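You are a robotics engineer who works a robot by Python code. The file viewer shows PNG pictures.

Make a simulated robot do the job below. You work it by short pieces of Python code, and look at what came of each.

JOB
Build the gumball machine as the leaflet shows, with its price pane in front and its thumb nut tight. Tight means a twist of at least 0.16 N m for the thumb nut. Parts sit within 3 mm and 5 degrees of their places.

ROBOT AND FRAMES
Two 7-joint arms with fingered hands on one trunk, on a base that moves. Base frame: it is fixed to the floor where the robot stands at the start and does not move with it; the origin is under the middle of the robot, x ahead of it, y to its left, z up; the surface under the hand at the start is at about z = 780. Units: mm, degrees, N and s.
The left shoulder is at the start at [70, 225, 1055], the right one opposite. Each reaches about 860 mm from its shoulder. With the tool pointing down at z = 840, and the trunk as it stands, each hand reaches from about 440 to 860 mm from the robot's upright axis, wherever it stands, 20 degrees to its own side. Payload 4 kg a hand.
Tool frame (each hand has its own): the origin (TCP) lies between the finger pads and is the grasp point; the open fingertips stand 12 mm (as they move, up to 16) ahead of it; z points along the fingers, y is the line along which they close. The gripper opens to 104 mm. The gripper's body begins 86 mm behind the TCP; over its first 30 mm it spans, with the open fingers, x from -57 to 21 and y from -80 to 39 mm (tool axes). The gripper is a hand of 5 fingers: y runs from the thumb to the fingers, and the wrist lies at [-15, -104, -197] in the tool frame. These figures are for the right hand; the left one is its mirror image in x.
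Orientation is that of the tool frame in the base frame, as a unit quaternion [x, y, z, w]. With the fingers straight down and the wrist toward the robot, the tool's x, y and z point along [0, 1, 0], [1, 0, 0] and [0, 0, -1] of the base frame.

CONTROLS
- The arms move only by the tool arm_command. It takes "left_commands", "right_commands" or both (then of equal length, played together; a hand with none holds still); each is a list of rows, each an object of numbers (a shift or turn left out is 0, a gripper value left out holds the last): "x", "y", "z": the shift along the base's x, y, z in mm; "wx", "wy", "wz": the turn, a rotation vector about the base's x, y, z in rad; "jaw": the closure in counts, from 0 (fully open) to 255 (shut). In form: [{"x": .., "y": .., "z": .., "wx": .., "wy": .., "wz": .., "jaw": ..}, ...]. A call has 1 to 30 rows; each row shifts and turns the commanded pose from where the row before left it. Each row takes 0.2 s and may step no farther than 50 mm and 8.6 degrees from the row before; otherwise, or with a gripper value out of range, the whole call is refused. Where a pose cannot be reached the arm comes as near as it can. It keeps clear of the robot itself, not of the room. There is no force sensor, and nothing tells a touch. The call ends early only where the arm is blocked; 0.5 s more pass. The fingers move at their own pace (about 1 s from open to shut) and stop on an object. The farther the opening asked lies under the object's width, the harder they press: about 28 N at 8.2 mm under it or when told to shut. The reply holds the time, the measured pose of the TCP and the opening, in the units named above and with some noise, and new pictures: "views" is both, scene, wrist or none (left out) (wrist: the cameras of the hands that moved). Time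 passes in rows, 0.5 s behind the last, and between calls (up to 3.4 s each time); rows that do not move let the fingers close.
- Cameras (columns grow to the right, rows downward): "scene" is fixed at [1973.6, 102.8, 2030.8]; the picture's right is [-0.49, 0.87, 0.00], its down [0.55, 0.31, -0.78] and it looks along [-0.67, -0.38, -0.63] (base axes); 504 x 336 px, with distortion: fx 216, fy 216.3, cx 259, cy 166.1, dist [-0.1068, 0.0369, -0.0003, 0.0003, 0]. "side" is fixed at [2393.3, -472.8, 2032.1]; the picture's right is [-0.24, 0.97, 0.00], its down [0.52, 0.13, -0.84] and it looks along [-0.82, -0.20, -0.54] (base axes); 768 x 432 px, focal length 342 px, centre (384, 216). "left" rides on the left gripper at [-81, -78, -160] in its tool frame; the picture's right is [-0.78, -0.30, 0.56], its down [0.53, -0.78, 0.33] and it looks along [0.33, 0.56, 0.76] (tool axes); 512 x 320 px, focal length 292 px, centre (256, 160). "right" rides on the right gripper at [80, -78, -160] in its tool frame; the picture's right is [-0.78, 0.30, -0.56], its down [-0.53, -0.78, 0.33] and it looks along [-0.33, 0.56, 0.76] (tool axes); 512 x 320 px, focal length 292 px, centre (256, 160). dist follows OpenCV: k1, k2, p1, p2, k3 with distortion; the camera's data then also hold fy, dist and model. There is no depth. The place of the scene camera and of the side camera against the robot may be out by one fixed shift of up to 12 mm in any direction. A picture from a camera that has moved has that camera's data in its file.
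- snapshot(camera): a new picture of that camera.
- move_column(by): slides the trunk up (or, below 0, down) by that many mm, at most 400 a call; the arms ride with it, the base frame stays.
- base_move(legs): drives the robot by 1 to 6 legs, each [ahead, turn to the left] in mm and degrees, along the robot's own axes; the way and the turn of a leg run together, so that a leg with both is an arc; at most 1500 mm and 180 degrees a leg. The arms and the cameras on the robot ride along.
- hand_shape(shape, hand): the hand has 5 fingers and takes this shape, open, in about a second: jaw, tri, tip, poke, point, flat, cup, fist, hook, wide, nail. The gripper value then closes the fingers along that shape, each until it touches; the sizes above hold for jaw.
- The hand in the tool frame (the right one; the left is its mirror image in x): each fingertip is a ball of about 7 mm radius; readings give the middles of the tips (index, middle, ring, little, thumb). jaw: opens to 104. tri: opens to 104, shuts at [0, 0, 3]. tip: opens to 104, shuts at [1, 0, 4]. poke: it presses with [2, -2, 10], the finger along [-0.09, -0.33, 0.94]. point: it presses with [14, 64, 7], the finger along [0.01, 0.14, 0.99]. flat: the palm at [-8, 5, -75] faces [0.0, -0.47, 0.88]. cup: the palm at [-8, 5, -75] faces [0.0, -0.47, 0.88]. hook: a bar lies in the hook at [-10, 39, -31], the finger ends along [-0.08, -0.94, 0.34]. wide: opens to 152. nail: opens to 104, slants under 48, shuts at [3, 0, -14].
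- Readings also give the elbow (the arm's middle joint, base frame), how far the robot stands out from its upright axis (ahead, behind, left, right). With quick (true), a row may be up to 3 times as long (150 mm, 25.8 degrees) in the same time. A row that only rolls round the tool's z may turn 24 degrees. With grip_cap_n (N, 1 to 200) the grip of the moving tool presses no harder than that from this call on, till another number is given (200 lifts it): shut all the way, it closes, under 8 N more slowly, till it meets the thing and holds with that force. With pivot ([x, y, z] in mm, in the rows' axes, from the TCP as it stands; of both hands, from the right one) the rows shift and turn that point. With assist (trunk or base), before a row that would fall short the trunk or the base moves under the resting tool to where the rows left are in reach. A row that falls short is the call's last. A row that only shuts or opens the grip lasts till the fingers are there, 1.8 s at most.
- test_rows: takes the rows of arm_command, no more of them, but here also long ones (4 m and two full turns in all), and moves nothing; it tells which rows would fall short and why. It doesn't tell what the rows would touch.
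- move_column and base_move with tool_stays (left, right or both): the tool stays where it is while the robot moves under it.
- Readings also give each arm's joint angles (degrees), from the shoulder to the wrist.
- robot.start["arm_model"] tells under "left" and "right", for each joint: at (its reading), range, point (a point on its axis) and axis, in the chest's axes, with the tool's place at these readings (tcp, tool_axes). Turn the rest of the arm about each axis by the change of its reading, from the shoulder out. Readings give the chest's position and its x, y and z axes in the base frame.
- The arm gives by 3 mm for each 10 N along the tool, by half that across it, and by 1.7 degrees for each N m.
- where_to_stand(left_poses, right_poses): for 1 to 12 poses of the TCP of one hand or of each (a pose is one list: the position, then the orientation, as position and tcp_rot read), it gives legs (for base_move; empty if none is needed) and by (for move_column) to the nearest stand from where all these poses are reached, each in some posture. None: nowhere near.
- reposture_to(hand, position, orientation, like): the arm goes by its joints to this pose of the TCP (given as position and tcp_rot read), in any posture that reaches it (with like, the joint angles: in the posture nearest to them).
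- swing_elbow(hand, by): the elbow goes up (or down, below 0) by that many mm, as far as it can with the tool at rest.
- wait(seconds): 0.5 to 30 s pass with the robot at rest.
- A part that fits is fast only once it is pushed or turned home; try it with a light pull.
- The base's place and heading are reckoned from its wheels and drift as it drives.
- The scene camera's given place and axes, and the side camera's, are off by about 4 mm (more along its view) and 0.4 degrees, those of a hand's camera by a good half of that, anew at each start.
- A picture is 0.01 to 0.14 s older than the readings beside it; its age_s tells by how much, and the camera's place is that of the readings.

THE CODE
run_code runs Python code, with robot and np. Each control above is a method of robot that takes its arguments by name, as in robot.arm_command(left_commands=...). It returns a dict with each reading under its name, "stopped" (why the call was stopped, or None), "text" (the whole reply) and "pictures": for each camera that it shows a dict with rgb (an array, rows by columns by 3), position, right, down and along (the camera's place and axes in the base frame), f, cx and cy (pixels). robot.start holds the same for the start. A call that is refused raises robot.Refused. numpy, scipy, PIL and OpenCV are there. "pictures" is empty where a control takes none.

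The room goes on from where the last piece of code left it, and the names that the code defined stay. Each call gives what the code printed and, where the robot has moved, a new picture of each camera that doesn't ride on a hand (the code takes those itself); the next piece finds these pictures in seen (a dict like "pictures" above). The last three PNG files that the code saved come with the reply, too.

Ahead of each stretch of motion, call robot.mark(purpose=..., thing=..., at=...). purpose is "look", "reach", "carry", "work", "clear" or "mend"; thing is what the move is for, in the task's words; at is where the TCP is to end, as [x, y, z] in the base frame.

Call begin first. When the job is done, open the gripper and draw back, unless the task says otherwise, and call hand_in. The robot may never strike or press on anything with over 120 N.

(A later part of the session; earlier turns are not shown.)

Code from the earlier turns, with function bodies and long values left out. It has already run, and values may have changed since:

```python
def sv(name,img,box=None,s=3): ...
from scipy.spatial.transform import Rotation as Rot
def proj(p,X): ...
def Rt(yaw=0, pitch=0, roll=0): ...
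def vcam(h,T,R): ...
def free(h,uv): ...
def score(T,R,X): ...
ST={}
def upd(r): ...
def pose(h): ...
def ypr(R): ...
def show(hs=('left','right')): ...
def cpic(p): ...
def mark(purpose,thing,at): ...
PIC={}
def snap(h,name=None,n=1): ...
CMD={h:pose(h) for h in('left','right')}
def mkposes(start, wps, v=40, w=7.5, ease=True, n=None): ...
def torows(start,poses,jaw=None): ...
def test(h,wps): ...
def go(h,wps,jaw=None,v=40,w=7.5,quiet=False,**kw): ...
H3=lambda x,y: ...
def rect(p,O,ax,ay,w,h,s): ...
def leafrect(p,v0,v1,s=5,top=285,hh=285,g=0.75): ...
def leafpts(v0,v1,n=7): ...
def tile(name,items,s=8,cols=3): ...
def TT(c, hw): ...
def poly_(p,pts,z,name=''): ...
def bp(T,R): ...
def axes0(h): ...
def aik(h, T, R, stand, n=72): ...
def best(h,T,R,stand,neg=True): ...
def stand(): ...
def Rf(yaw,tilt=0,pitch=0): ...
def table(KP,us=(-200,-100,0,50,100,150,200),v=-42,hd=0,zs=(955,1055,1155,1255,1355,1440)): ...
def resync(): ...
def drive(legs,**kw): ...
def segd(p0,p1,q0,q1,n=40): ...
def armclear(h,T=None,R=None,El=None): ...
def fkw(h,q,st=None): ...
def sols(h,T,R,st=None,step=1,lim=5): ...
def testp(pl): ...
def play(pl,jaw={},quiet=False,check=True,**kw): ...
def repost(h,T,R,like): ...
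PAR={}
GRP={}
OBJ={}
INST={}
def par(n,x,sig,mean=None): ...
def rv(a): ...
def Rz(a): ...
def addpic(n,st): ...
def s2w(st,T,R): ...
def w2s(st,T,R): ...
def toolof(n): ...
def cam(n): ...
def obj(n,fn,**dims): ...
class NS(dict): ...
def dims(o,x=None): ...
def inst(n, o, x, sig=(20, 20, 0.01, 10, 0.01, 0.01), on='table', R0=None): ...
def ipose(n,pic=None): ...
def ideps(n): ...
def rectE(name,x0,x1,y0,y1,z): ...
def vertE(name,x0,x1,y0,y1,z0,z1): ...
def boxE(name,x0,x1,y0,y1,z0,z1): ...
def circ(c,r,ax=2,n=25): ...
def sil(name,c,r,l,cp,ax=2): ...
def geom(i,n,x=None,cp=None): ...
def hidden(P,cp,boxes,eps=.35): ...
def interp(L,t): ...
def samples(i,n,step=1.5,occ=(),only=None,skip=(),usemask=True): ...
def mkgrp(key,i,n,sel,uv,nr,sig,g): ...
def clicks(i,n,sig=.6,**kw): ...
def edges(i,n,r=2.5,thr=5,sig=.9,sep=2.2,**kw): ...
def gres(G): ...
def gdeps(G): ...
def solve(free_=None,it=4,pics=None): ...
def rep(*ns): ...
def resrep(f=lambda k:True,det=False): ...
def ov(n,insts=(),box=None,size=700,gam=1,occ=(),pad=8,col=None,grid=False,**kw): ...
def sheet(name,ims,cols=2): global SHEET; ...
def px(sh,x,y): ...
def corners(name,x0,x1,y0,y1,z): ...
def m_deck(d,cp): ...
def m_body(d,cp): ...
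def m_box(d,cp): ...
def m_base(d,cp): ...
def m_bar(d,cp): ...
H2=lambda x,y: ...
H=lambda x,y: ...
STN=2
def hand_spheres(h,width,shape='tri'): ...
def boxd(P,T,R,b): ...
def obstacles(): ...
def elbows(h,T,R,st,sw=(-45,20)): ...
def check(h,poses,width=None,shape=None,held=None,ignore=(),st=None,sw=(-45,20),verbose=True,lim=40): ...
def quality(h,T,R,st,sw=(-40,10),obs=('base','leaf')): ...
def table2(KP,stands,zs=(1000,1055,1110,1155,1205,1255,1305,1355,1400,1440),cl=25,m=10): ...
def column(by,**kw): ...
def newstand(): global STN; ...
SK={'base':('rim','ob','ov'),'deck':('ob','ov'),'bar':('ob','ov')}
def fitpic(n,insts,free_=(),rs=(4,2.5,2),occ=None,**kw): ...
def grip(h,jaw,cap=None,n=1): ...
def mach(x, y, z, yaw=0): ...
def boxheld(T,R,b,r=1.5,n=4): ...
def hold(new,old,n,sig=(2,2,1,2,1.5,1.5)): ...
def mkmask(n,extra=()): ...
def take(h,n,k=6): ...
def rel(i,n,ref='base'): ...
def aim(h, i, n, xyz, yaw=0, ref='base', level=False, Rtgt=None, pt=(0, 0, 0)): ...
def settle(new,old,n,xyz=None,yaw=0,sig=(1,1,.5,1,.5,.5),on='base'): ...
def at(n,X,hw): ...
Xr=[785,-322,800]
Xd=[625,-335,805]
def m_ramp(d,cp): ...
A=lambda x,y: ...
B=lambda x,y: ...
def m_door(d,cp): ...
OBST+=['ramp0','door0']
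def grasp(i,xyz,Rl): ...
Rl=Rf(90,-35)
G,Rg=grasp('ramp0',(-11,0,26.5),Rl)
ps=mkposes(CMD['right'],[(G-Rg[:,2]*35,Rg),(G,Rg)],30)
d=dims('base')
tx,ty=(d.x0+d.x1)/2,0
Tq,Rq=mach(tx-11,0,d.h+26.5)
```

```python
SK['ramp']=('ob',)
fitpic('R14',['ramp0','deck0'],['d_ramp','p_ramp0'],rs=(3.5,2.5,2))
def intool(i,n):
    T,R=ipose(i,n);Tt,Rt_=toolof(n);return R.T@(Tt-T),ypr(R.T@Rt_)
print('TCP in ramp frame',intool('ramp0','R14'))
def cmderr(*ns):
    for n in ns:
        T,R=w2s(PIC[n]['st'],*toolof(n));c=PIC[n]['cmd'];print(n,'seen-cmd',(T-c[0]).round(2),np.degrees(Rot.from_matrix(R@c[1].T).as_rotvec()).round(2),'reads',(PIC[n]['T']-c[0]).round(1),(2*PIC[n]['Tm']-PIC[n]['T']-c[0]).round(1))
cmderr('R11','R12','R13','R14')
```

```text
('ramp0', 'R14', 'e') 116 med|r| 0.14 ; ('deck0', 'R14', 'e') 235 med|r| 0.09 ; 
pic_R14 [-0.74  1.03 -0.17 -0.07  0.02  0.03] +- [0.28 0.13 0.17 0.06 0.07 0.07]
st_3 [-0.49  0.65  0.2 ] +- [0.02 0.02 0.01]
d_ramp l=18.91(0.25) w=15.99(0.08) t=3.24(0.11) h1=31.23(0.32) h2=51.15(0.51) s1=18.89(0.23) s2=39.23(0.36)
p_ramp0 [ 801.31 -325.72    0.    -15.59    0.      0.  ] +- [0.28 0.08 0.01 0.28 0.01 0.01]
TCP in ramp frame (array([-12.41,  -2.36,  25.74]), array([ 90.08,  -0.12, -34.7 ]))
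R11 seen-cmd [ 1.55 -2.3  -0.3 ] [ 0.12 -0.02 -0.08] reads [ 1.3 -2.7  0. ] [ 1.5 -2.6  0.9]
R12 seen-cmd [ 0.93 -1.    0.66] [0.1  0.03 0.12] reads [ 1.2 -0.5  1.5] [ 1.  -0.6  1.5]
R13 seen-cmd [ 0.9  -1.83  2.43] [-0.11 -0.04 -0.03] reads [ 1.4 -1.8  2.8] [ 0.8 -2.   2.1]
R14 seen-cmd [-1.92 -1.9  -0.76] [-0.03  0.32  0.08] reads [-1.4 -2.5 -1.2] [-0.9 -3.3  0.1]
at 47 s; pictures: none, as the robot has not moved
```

```python
def closeat(h,dT,cap,jaw=255,dR=None):
    T,R=CMD[h];new=(T+dT,R if dR is None else dR@R);rows=torows(CMD[h],[new])+[dict(jaw=jaw)]
    r=upd(robot.arm_command(**{h+'_commands':rows},grip_cap_n=cap));CMD[h]=new;print(h,'w',ST[h+'_gripper_width'],ST[h+'_fingertips'],'t',ST['time_s'],r['stopped'])
closeat('right',Rz(-15.6)@[1.6,2.3,.6],10)
take('right','R15');hold('rampH','ramp0','R15',sig=(2,2,2,3,3,3))
edges('deck0','R15',skip=('ob','ov'));solve(['pic_R15'],it=2)
for r_ in(3,2): edges('rampH','R15',r=r_,skip=('ob',));solve(['p_rampH'],it=2)
rep('p_rampH');print(intool('rampH','R15'))
OBST.remove('ramp0')
def heldpts(i,n=4):
    x=PAR['p_'+i]['x'];T=x[:3];R=Rz(x[3])@rv([x[4],x[5],0])@INST[i]['R0'];o=INST[i]['o']
    return np.vstack([boxheld(T,R,b if len(b)==6 else (b[0]-b[2],b[0]+b[2],b[1]-b[2],b[1]+b[2],*b[3]),r=.5,n=n) for b in OBJ[o]['fn'](dims(o),np.array([500,0,500.]))['b']])
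def toolfor(i,xyz,yaw=0,ref='base',Rtgt=None):
    x=PAR['p_'+i]['x'];Ti=x[:3];Ri=Rz(x[3])@rv([x[4],x[5],0])@INST[i]['R0'];Tb,Rb=ipose(ref)
    R=Rb@(Rz(yaw) if Rtgt is None else Rtgt)@Ri.T;return w2s(STN,Tb+Rb@np.array(xyz,float)-R@Ti,R)
Hv=toolfor('rampH',(tx-2,2,d.h+16));T,R=CMD['right']
wp=[(T+[-5,0,50],R),((640,-345,895),Rf(78,-35)),((470,-335,890),Rf(84,-35)),((400,-280,885),Rf(88,-35)),(Hv[0]+[-6,0,35],Hv[1]),Hv]
ps=mkposes(CMD['right'],wp,45,8.3);check('right',ps,width=32,held=heldpts('rampH'),lim=50);print(testp({'right':ps}))
sheet('a.png',[ov('R15',['rampH'],size=700,pad=30)])
```

```text
right w 29.5 [[9.2, 21.4, 3.7], [-9.2, 20.2, 2.9], [-25.3, -6.3, -55.6], [-36.1, -9.0, -63.0], [0.5, -23.6, 2.7]] t 49.1 None
p_rampH [ 7.38 -1.3  26.9   0.89  0.94 -0.76] +- [0.91 0.96 1.46 0.79 0.85 1.5 ]
(array([-8.99,  1.03, 26.42]), array([ 91.35,   0.14, -34.08]))
check 14 {'hand-table': (34, 0, 16), 'hand-deck0': (30, 0, 17), 'held-table': (23, 0, ''), 'held-deck0': (37, 0, ''), 'held-door0': (44, 3, ''), 'hand-base': (16, 13, 25), 'hand-boxM': (4, 13, 11), 'held-boxM': (12, 13, ''), 'held-base': (8, 13, '')}
True
at 49 s; pictures: scene, side, a.png
```

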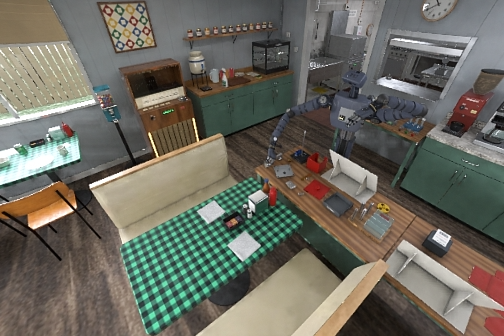

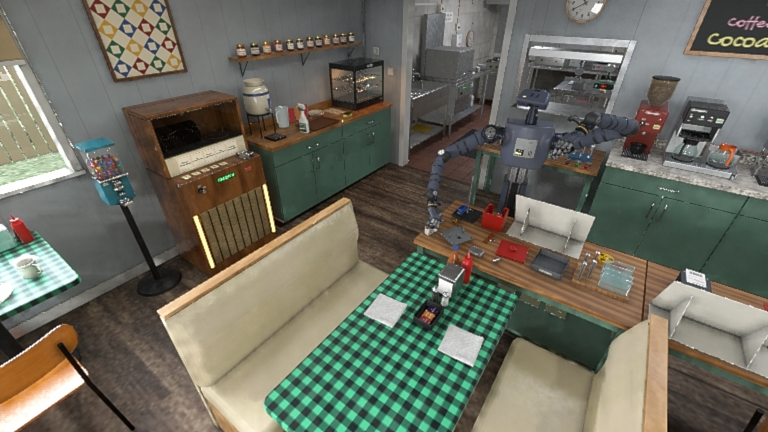

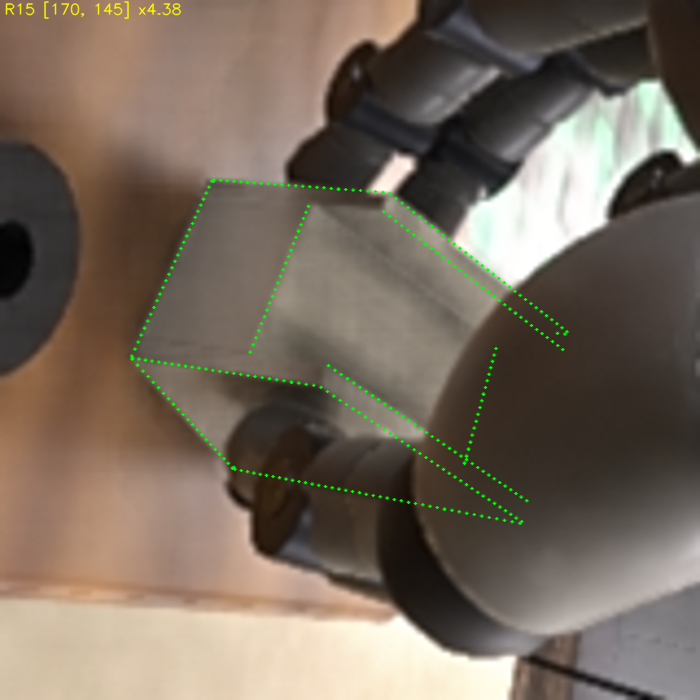

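```python
def gripfit(new,old,n,sig=(.6,.6,.6,.7,.7,.7),rs=(3,2),**kw):
    I=INST[old];g=old+'g';inst(g,I['o'],PAR['p_'+old]['x'].copy(),[3,3,PAR['p_'+old]['s'][2] if PAR['p_'+old]['s'][2]<.02 else .3,3,.01,.01],on=I['on'],R0=I['R0']);GRP.pop((new,n,'e'),None)
    kw.setdefault('skip',SK.get(I['o'],()))
    for r_ in rs: edges(g,n,r=r_,**kw);solve(['p_'+g],it=2)
    print('moved by',(PAR['p_'+g]['x']-PAR['p_'+old]['x']).round(2));resrep(lambda k:k[0]==g);hold(new,g,n,sig);print('TCP in part',intool(new,n))
gripfit('rampH','ramp0','R15')
Hv=toolfor('rampH',(tx-2,2,d.h+16))
wp=[(T+[-5,0,50],R),((640,-345,895),Rf(78,-35)),((470,-335,890),Rf(84,-35)),((400,-280,885),Rf(88,-35)),(Hv[0]+[-6,0,35],Hv[1]),Hv]
ps=mkposes(CMD['right'],wp,45,8.3);check('right',ps,width=32,held=heldpts('rampH'),lim=20)
mark('carry','ramp',Hv[0]-[0,0,16]);play({'right':ps});take('right','R16')
sheet('a.png',[ov('R16',['rampH','base','boxM'],box=(0,0,400,320),size=1200,gam=.7)])
```

```text
moved by [-0.67 -0.87  0.   -1.31  0.    0.  ]
('ramp0g', 'R15', 'e') 72 med|r| 0.18 ; 
TCP in part (array([-9.02,  1.09, 26.42]), array([ 91.43,  -0.14, -34.79]))
check 14 {'held-base': (8, 13, ''), 'held-boxM': (12, 13, ''), 'hand-base': (17, 13, 25), 'hand-boxM': (4, 13, 11)}
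EXTRA {"right joints allow a turn about the tool's z of": [50.0, -130.0]}
right at [ 415.7 -218.8  836.2] ypr [ 89.8   0.  -34.5] err [ 0.8 -0.7  0.9] [0.2 0.3 0.1] w 28.1 q [-53, 14, 17, 131, 63, -49, -109] elb [  18 -376 1070] {'cam': 143, 'wrist': 52, 'fore': 118, 'leaf': 352} n 14 t 53.8
at 54 s; pictures: scene, side, a.png
```

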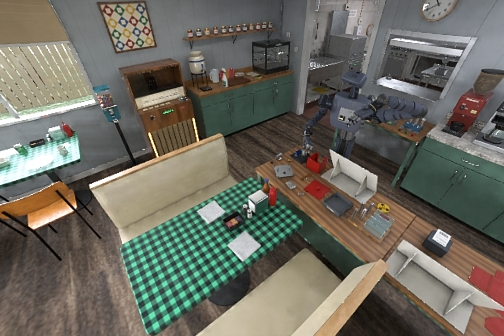

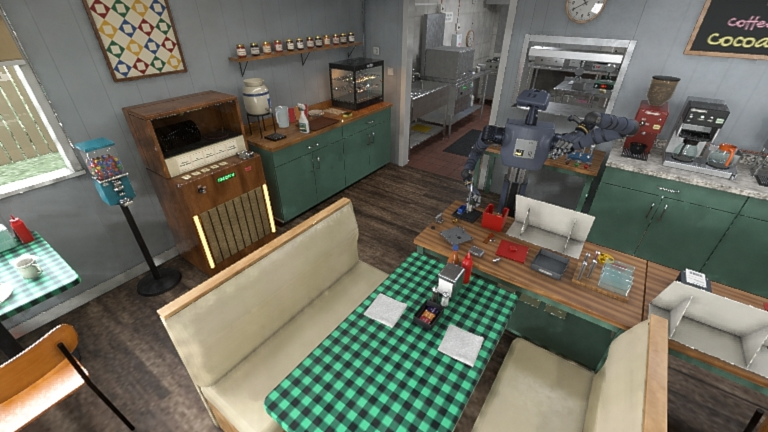

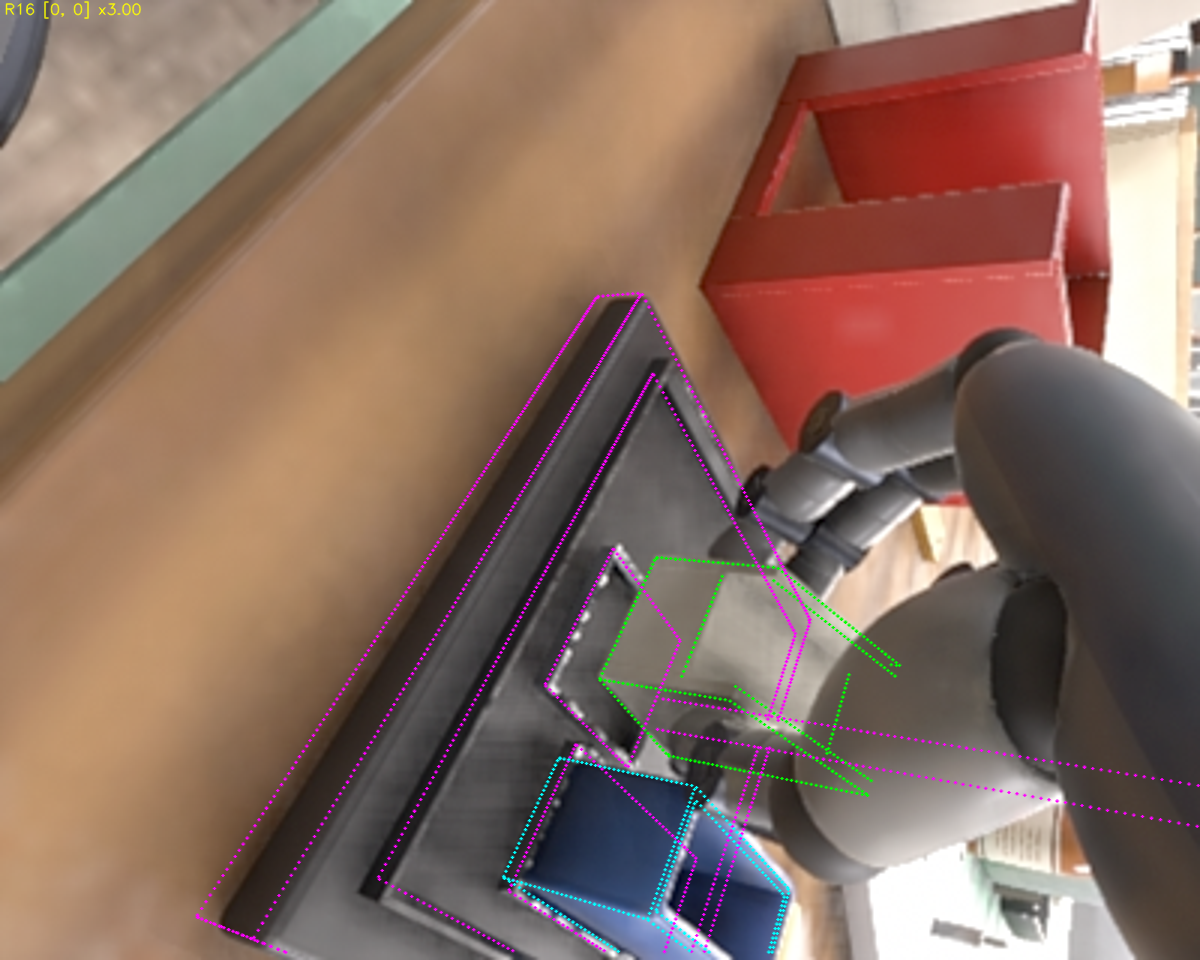

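```python
OCC=['base','boxM','rampH']
for r_ in(4,2.5,2):
    edges('base','R16',r=r_,occ=OCC,skip=('rim','ob','ov','otF','rod','thr'));edges('body0','R16',r=r_,skip=('ob',));edges('rampH','R16',r=2,skip=());solve(['pic_R16','p_rampH','d_body'],it=2)
solve(it=2)
rep('cam_right','table','pic_R16','p_rampH','d_body','d_base');resrep(lambda k:k[1]=='R16',True);print(rel('rampH','R16'))
sheet('a.png',[ov('R16',['base','rampH'],box=(165,170,275,280),size=700,gam=.7),ov('R16',['base'],box=(60,220,190,320),size=700,gam=.6),ov('R16',['base'],box=(180,80,280,180),size=700,gam=.6),ov('R16',['body0'],box=(225,0,380,155),size=700,gam=.8)])
```

```text
cam_right [ 1.31  0.07 -0.27  0.05  0.4  -0.07  0.04] +- [0.32 0.34 0.63 0.06 0.04 0.06 0.04]
table [779.11] +- [0.61]
pic_R16 [-0.4  -0.35 -0.79 -0.03 -0.02 -0.04] +- [0.43 0.44 0.34 0.07 0.08 0.06]
p_rampH [ 7.89 -0.82 26.41  0.24  0.31  0.46] +- [0.39 0.38 0.54 0.4  0.35 0.56]
d_body a=62.59(0.08) w=4.45(0.04) h=109.08(0.16) s=30.42(0.14) sb=11.71(0.34)
d_base a=78.69(0.10) h=14.24(0.20) z0=0.00(2.00) ph=5.53(0.16) x0=-50.09(0.09) x1=-7.91(0.08) y1=18.22(0.05) x2=-31.25(0.10) x3=43.13(0.11) y2=-55.39(0.11) y3=-22.98(0.07) r=3.97(0.02) r2=3.78(0.20) H=294.08(0.76) ri=64.00(3.00) rh=3.00(2.00)
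('base', 'R16', 'e') {'otL': (0.08, 39), '~p1F': (0.1, 30), '~p1B': (-1.34, 6), '~p1R': (0.21, 20), '~p1L': (0.51, 6), '~p2F': (0.0, 29), '~p2R': (-0.08, 22), '~p2L': (0.84, 3)}
('body0', 'R16', 'e') {'ovFR': (-0.21, 75), 'ovFL': (0.03, 56), 'soL': (0.65, 61), 'siL': (-0.29, 61), 'soR': (0.18, 63), 'sbo': (0.33, 24), 'sbi': (-0.39, 21)}
('rampH', 'R16', 'e') {'obF': (0.14, 26), 'obR': (-0.28, 19), 'tiL': (0.13, 1), 'vFL': (0.49, 4), 'toR': (0.08, 1), 'tiR': (-0.05, 10), 'vFR': (0.08, 23), 'sF': (-0.39, 20)}

(array([-31.02,   1.57,  30.48]), array([-0.4,  0.7, -0. ]))
at 54 s; pictures: a.png
```

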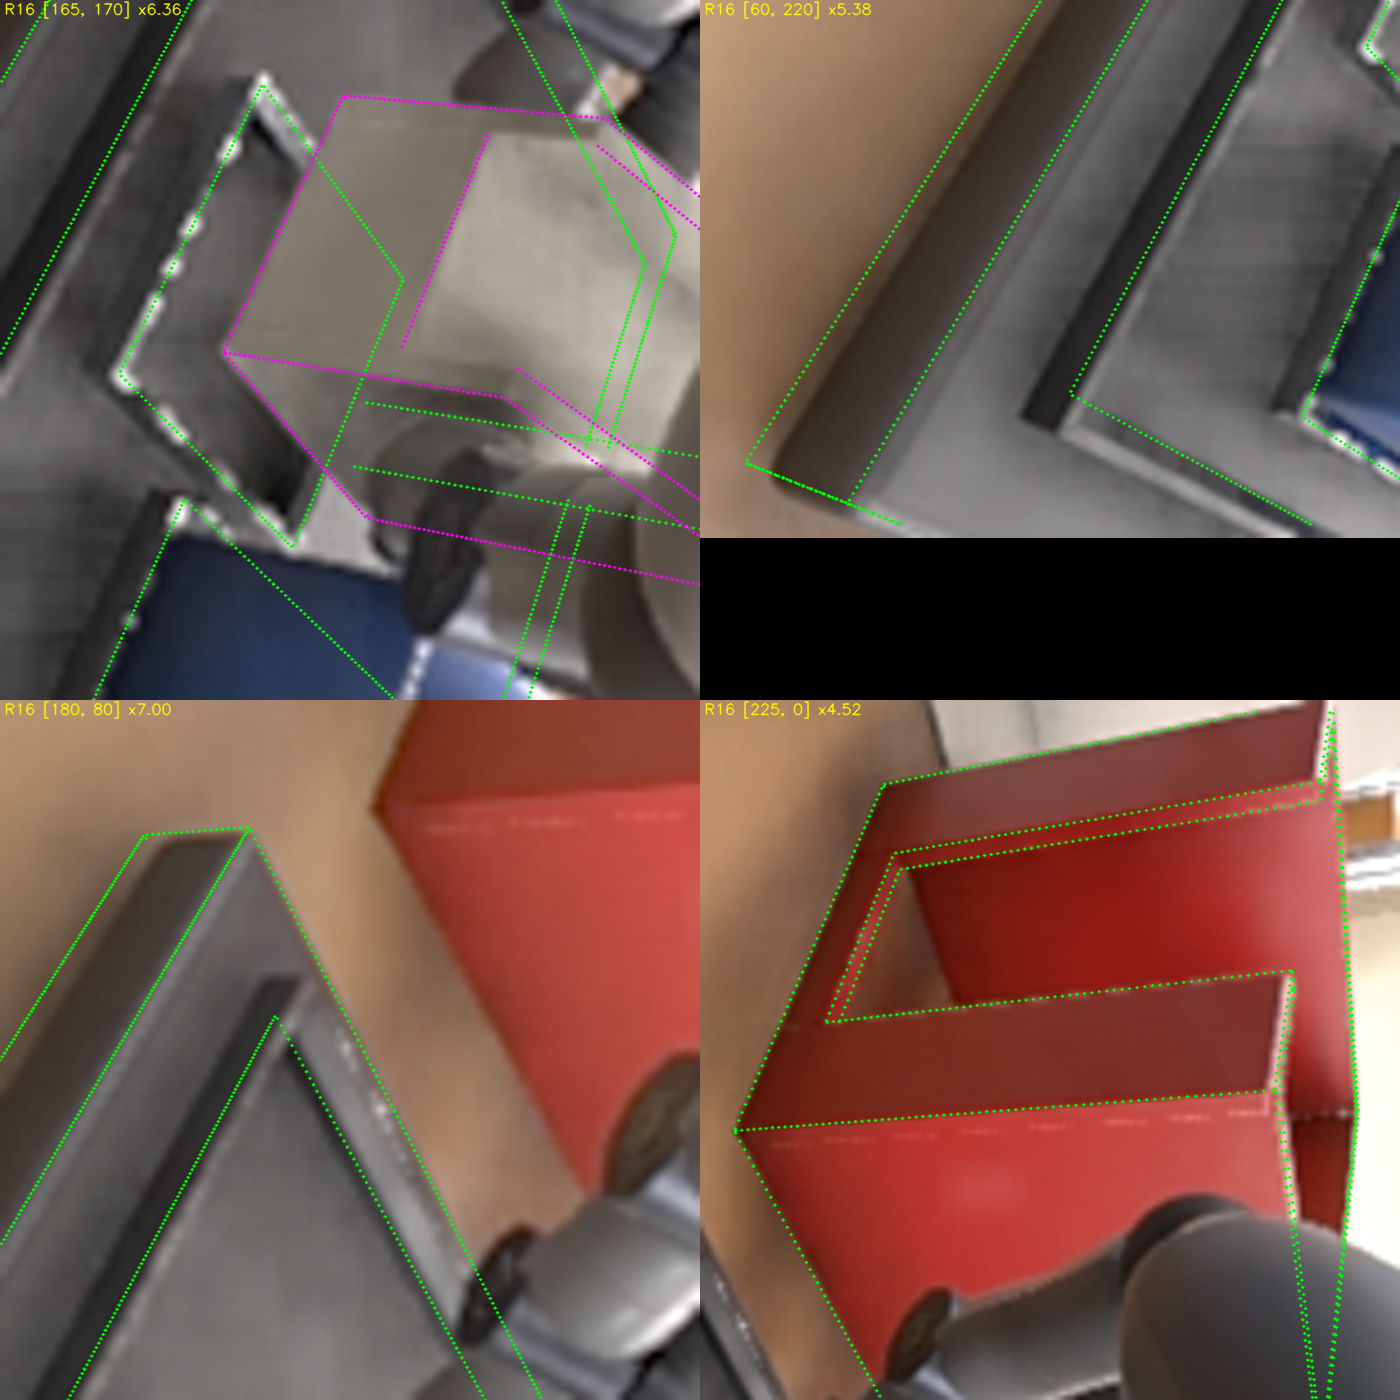

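```python
def m_rim(d,cp): return dict(e={**rectE('~t',-d.ro,d.ro,-d.ro,d.ro,d.zt),**rectE('b',-d.ro,d.ro,-d.ro,d.ro,d.zb)},b=[(-d.ro,d.ro,-d.ro,d.ro,0,d.zt)],p={**corners('t',-d.ro,d.ro,-d.ro,d.ro,d.zt),**corners('b',-d.ro,d.ro,-d.ro,d.ro,d.zb),'p1':(-50.1,-18.2,d.zb),'p2':(-31.25,-55.4,d.zb),'p3':(-31.25,-23,d.zb)})
obj('rim',m_rim,ro=(67,3),zt=(20,3),zb=(14,3));inst('rim','rim',[0]*6,.001,on='base')
A=lambda x,y:px('a',x,y)
clicks('rim','R16',bFR=A(1022,415),tFR=A(1058,433),bFL=A(262,978),tFL=A(304,977),p1=A(82,362),p2=A(1272,410),p3=A(150,493))
clicks('rim','R11',tBL=H(322,223));clicks('rim','R6',tBL=H(342,455));clicks('rim','R5',tBL=H(366,413))
solve(['d_rim']);rep('d_rim');resrep(lambda k:k[0]=='rim',True)
FLOOR=dims('rim').zb
A_=aim('right','rampH','R16',(tx,0,FLOOR+9),level=True);B_=aim('right','rampH','R16',(tx,0,FLOOR+0.3),level=True);print(A_[0]-CMD['right'][0],B_[0]-CMD['right'][0])
play({'right':[A_,((A_[0]+B_[0])/2,B_[1]),B_]});take('right','R17')
for r_ in(3,2):
    edges('base','R17',r=r_,occ=OCC,skip=('rim','ob','ov','otF','rod','thr'));edges('body0','R17',r=r_,skip=('ob',));solve(['pic_R17'],it=2)
print(rel('rampH','R17'));cmderr('R16','R17')
sheet('a.png',[ov('R17',['base','rampH'],box=(165,160,285,280),size=600,gam=.7),ov('R17',[],box=(165,160,285,280),size=600,gam=.7)])
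```

```text
d_rim ro=67.08(0.12) zt=20.91(0.30) zb=15.50(0.22)
('rim', 'R16', 'c') 14 med|r| 0.36 [-0.6 -0.6  0.1 -1.5 -0.1 -0.3 -0.2 -0.4  0.6  0.9  0.1 -0.4  0.3 -0.1]; ('rim', 'R11', 'c') 2 med|r| 1.73 [-1.3 -2.2]; ('rim', 'R6', 'c') 2 med|r| 1.92 [-1.8 -2. ]; ('rim', 'R5', 'c') 2 med|r| 0.23 [-0.2  0.2]; 
[ 1.65 -1.68 -6.1 ] [  1.65  -1.68 -14.8 ]
EXTRA {"right joints allow a turn about the tool's z of": [50.0, -140.0]}
right at [ 416.3 -221.8  823.4] ypr [ 90.   -0.2 -35.6] err [-0.3 -2.   2.9] [-0.  -0.1 -0.1] w 28.8 q [-53, 14, 16, 128, 65, -46, -113] elb [  16 -378 1072] {'cam': 146, 'wrist': 54, 'fore': 121, 'leaf': 353} n 3 t 54.8
(array([-30.37,  -0.56,  17.42]), array([-0.14, -0.38, -0.07]))
R16 seen-cmd [ 0.7  -1.    0.52] [ 0.13  0.25 -0.01] reads [ 0.8 -0.7  0.9] [ 1.4 -0.6  1.7]
R17 seen-cmd [-0.86 -1.46  2.09] [ 0.05 -0.13 -0.15] reads [-0.3 -2.   2.9] [ 0.8 -2.8  1.9]
at 55 s; pictures: scene, side, a.png
```

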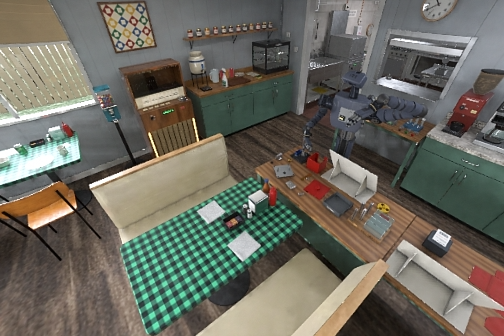

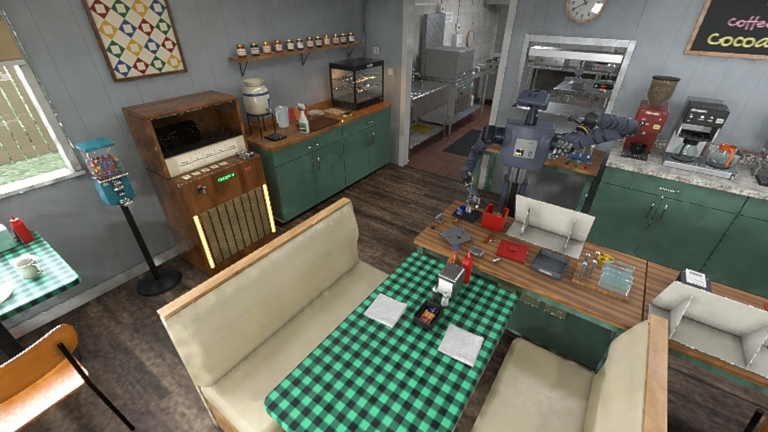

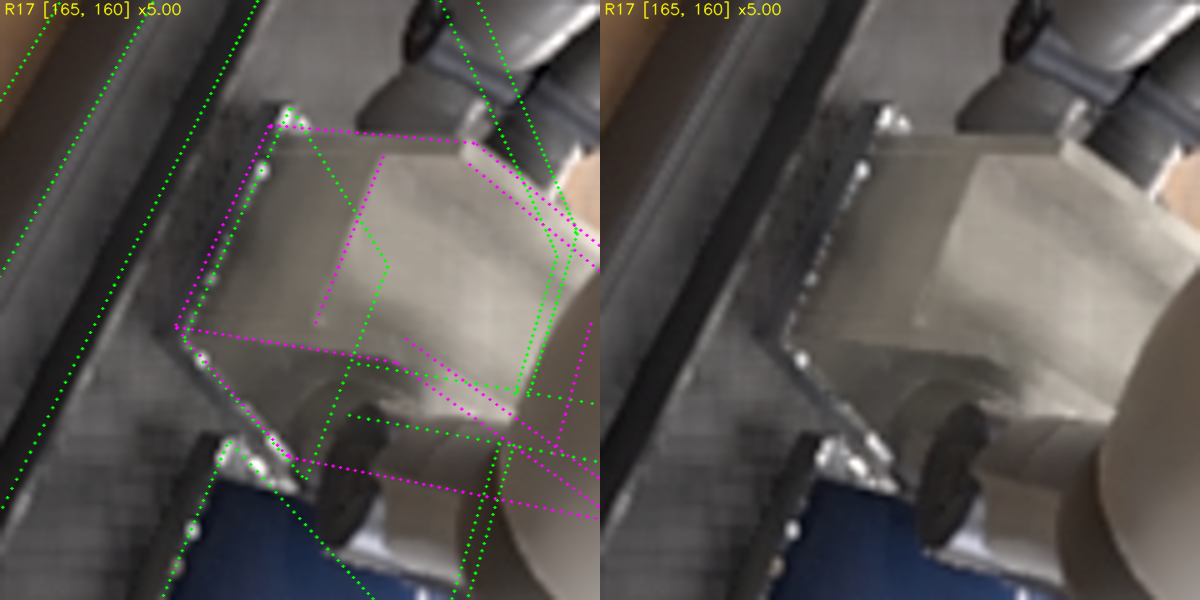

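```python
closeat('right',np.array([1.2,.5,-2.2]),10,jaw=145)
settle('rampM','rampH','R17',(tx,0,FLOOR));OBST.append('rampM');PAR['p_boxM']['x'][2]=PAR['p_boxM']['m'][2]=FLOOR
T,R=CMD['right'];mark('clear','ramp',[400,-215,930])
ps=mkposes(CMD['right'],[(T+[-12,0,25],R),(np.array([400,-215,915.]),Rf(92,-38))],40);check('right',ps,width=46,lim=15)
play({'right':ps});take('right','R18')
sheet('a.png',[ov('R18',['base','rampM','boxM','rim'],box=(0,0,400,320),size=1100,gam=.7)])
```

```text
right w 45.1 [[7.7, 28.7, 3.7], [-9.4, 28.9, 4.2], [-25.0, -7.2, -56.5], [-37.1, -7.8, -63.1], [-0.9, -29.0, 2.2]] t 56.4 None
check 4 {'hand-boxM': (8, 0, 11), 'hand-rampM': (5, 0, 11), 'NOIK': [2, 3]}
TEST: right hand would fall short: row 4 (row 4: joint 4 at its end (1 is at the shoulder); short by 8.0 mm and 0.0 degrees; the last pose is in reach with the trunk moved by 50.0 mm; with assist the robot looks for a place from which the rows are in reach)
right fingertips at the last pose, as now bent (base frame): [[297.0, -322.0, 907.0], [309.0, -326.0, 918.0], [274.0, -351.0, 976.0], [279.0, -355.0, 988.0], [282.0, -378.0, 914.0]]
Traceback (most recent call last):
  File "code52", line 6, in <module>
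    play({'right':ps});take('right','R18')
    ~~~~^^^^^^^^^^^^^^
  File "code25", line 13, in play
    if check and not testp(pl): raise RuntimeError('not in reach')
                                ^^^^^^^^^^^^^^^^^^^^^^^^^^^^^^^^^^
RuntimeError: not in reach
at 56 s; pictures: scene, side
```

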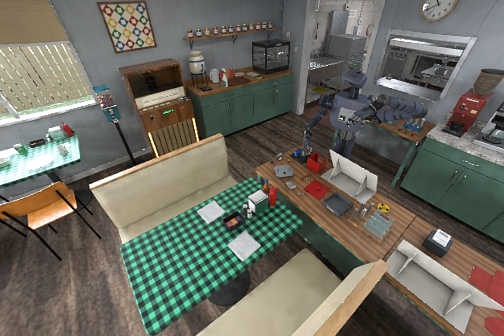

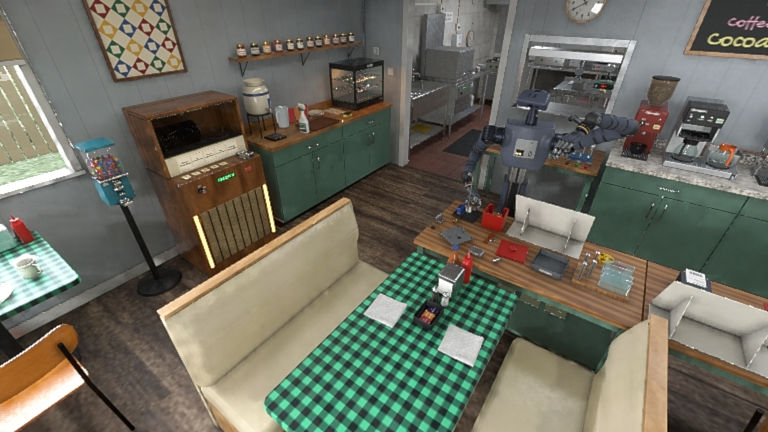

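```python
ps=mkposes(CMD['right'],[(T+[-8,0,25],R),(np.array([402,-222,880.]),R)],40);check('right',ps,width=46,lim=15)
play({'right':ps});take('right','R18')
sheet('a.png',[ov('R18',['base','rampM','boxM','rim'],box=(0,40,330,320),size=1000,gam=.7)])
```

```text
check 3 {'hand-boxM': (4, 0, 11), 'hand-rampM': (5, 0, 11)}
EXTRA {"right joints allow a turn about the tool's z of": [50.0, -40.0]}
right at [ 402.9 -221.4  880.9] ypr [ 89.9  -0.2 -35.5] err [0.9 0.6 0.9] [-0.  -0.  -0.2] w 46.8 q [-59, 14, 21, 140, 65, -50, -106] elb [   0 -382 1099] {'cam': 156, 'wrist': 66, 'fore': 131, 'leaf': 366} n 3 t 57.5
at 57 s; pictures: scene, side, a.png
```

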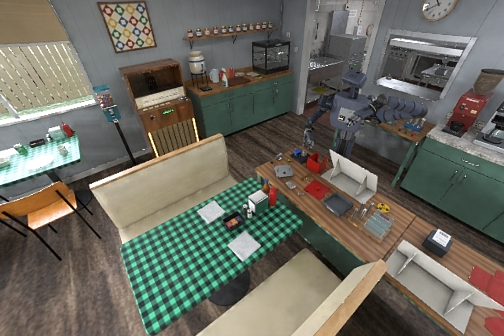

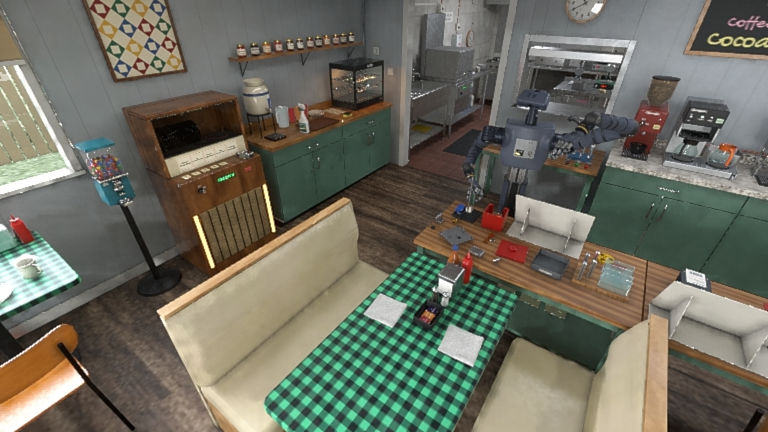

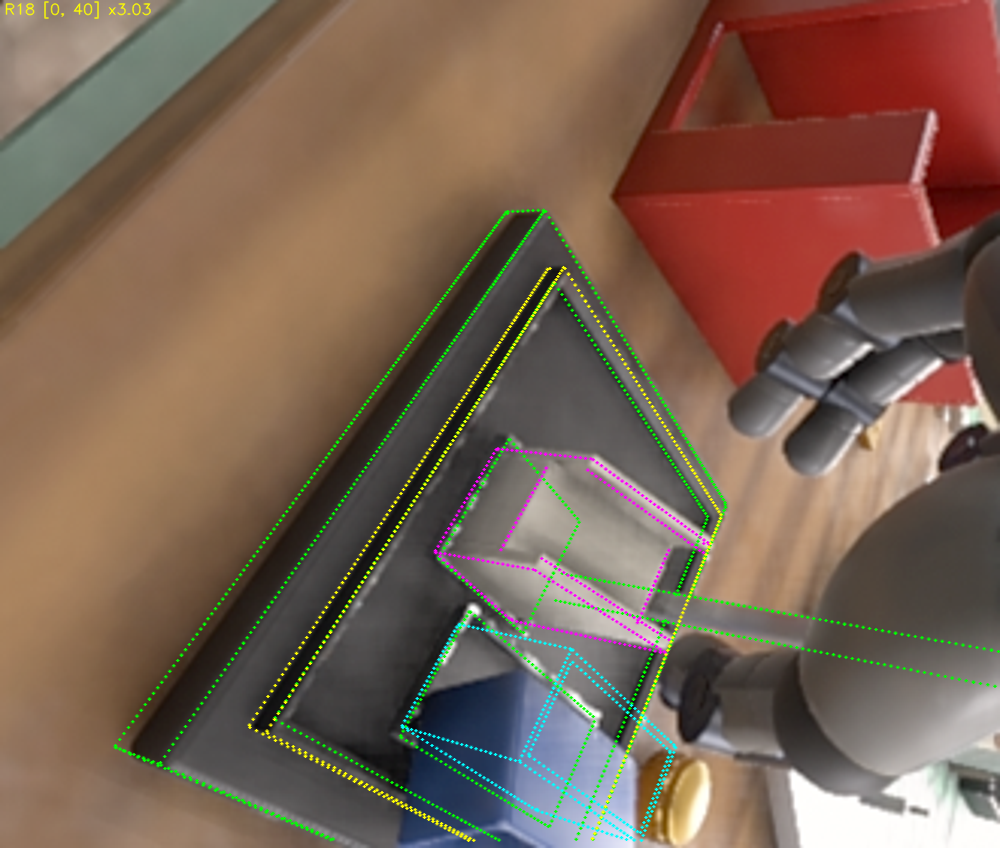

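```python
OBST.remove('boxM');SK['rim']=('b',)
for r_ in(3,2):
    edges('base','R18',r=r_,occ=['rampM'],only=('~p1','otL'));edges('body0','R18',r=r_,skip=('ob',));edges('rim','R18',r=r_,only=('bF',));edges('rampM','R18',r=2,skip=('ob',));solve(['pic_R18','p_rampM'],it=2)
rep('p_rampM','pic_R18');take('left','L18')
sheet('a.png',[ov('R18',[],box=(110,220,230,320),size=800,gam=.7),ov('R17',[],box=(130,220,290,320),size=800,gam=.7)]);sv('side.png',seen['side']['rgb'],(435,190,495,235),12);print(proj(cam('L18'),[458,-270,810]))
```

```text
p_rampM [-29.75   0.59  16.18  -0.     0.22  -0.42] +- [0.46 0.29 0.33 0.27 0.27 0.39]
pic_R18 [-0.23 -0.27 -0.45  0.08 -0.04 -0.03] +- [0.23 0.21 0.27 0.06 0.07 0.05]
[644.58  99.77]
at 57 s; pictures: a.png, side.png
```

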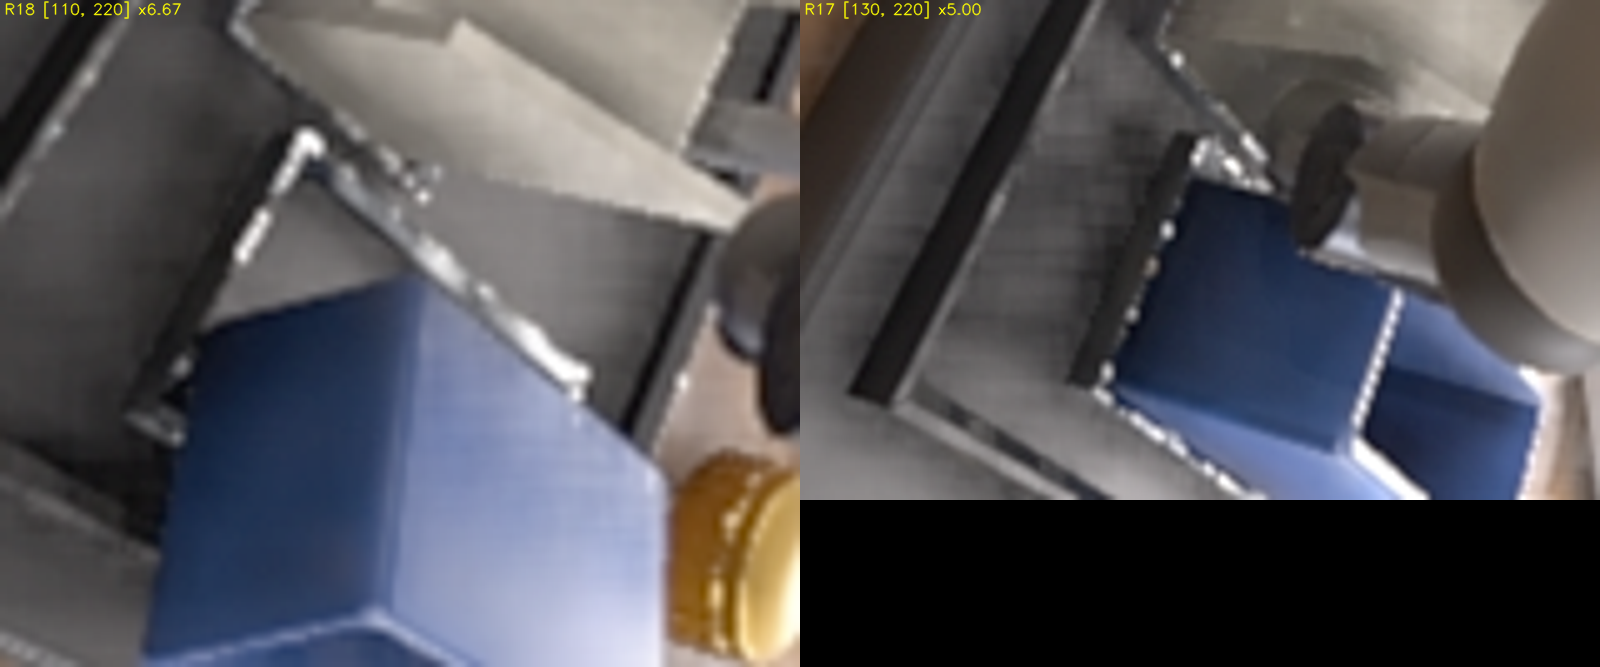

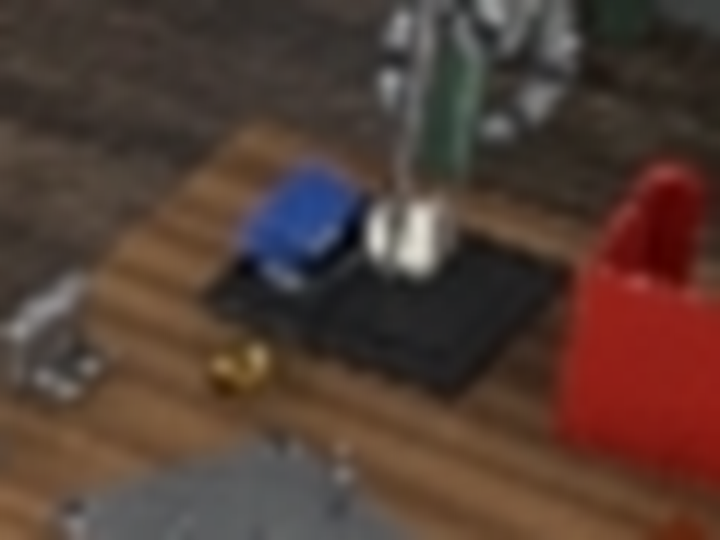

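```python
A=lambda x,y:px('a',x,y)
inst('box2','box',[6,-48,32,0,60,0],[4,15,15,10,40,10],on='base')
clicks('box2','R18',bFL=A(424,272),tFL=A(374,612),bFR=A(200,336),bBL=A(664,468))
solve(['p_box2'],it=6)
for r_ in(3,2): edges('box2','R18',r=r_,skip=('it',));solve(['p_box2'],it=3)
rep('p_box2');resrep(lambda k:k[0]=='box2',True)
T,R=ipose('box2');Tb,Rb=ipose('base');print({k:(Rb.T@(T+R@v-Tb)).round(1).tolist() for k,v in geom('box2','R18')['p'].items()})
sheet('a.png',[ov('R18',['box2'],box=(110,220,230,320),size=700,gam=.7)])
```

```text
p_box2 [  6.58 -38.17  27.79   0.26  65.36   0.04] +- [0.94 0.29 0.71 0.31 0.49 0.4 ]
('box2', 'R18', 'c') 8 med|r| 0.87 [-1.1 -0.4  1.   1.5  0.1 -1.8  0.1  0.7]; ('box2', 'R18', 'e') {'otF': (0.24, 3), 'otL': (-0.94, 2), 'obF': (-0.11, 19), 'obL': (0.53, 30), 'ovFR': (-0.2, 30), 'ovFL': (1.3, 32), 'ovBL': (-0.03, 17)}

{'tFR': [-27.1, -77.1, 30.8], 'tFL': [-27.2, -65.9, 55.2], 'tBR': [40.7, -76.8, 30.7], 'tBL': [40.6, -65.6, 55.2], 'bFR': [-27.3, -43.9, 15.6], 'bFL': [-27.3, -32.7, 40.0], 'bBR': [40.5, -43.6, 15.5], 'bBL': [40.5, -32.4, 40.0]}
at 57 s; pictures: a.png
```

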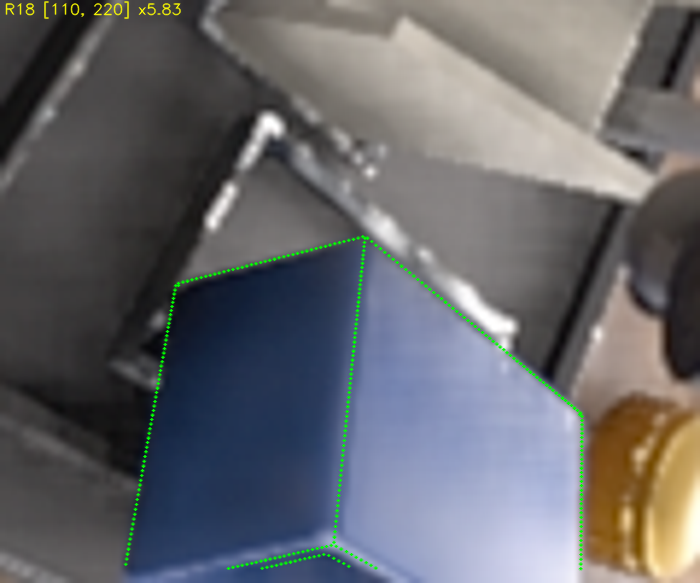

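```python
OBST.append('box2')
mark('mend','coin box',mach(6.6,-61,39)[0])
drive([[-84,-15.2]]);newstand()
T2,R2=ipose('box2');Rl=Rf(0,-6)
G,Rg=grasp('box2',(0,1.5,25),Rl);print(G,ypr(Rg))
print(check('right',[(G,Rg)],width=88,sw=(-60,20)))
pre=G-Rg[:,2]*45+[0,0,25]
wp=[((360,-350,890),Rf(45,15)),((440,-345,880),Rf(10,48)),(pre,Rg)]
ps=mkposes(CMD['right'],wp,45,8.3);check('right',ps,width=88,sw=(-60,20));print(testp({'right':ps+[(G,Rg)]+mkposes((G,Rg),[(mach(6,-39,41)[0],Rt(-2))])}))
```

```text
left [ 511.34  106.51 1355.  ] ypr [-44.59  10.09   0.02] w 103.5 q [-35.7, 126.5, 67.3, 106.1, 120.6, -56.4, 7.0] elb [ 223.02  435.45 1448.7 ]
right [ 260.44 -304.51  880.1 ] ypr [ 74.93  -0.28 -35.47] w 46.1 q [-58.7, 14.1, 21.2, 139.8, 64.8, -49.8, -106.4] elb [-170.87 -354.96 1102.3 ]
t 59.2 chest [  21.62  -44.44 1280.9 ] head -0.1 stopped None
[ 459.95 -282.94  818.68] [-1.45 -0.03 59.36]
check 1 {'hand-table': (13, 0, 23), 'hand-base': (8, 0, 19), 'hand-rampM': (35, 0, 11), 'hand-box2': (8, 0, 17)}
{'hand-table': (13, 0, 23), 'hand-base': (8, 0, 19), 'hand-rampM': (35, 0, 11), 'hand-box2': (8, 0, 17)}
check 16 {'hand-box2': (37, 15, 19)}
True
at 59 s; pictures: scene, side
```

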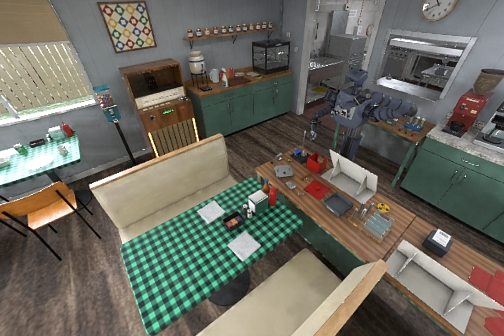

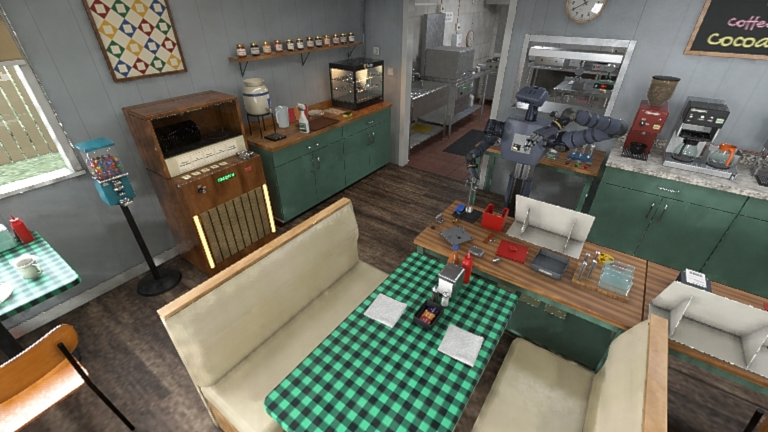

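```python
play({'right':ps},{'right':30});take('right','R19');take('left','L19')
sheet('a.png',[ov('R19',['box2','base','rampM','body0'],box=(0,0,400,320),size=1000,gam=.7),ov('L19',['box2','base','rampM','body0'],box=(400,0,512,160),size=800,gam=.7)])
```

```text
EXTRA {"right joints allow a turn about the tool's z of": [200.0, -100.0]}
right at [ 458.3 -321.4  865.4] ypr [-1.3  0.2 59.4] err [-0.7  0.2 -1.2] [ 0.1 -0.3  0.1] w 90.7 q [-7, 14, 26, 92, 81, -75, -11] elb [  69 -360  967] {'cam': 192, 'wrist': 167, 'fore': 241, 'leaf': 472} n 16 t 62.7
at 63 s; pictures: scene, side, a.png
```

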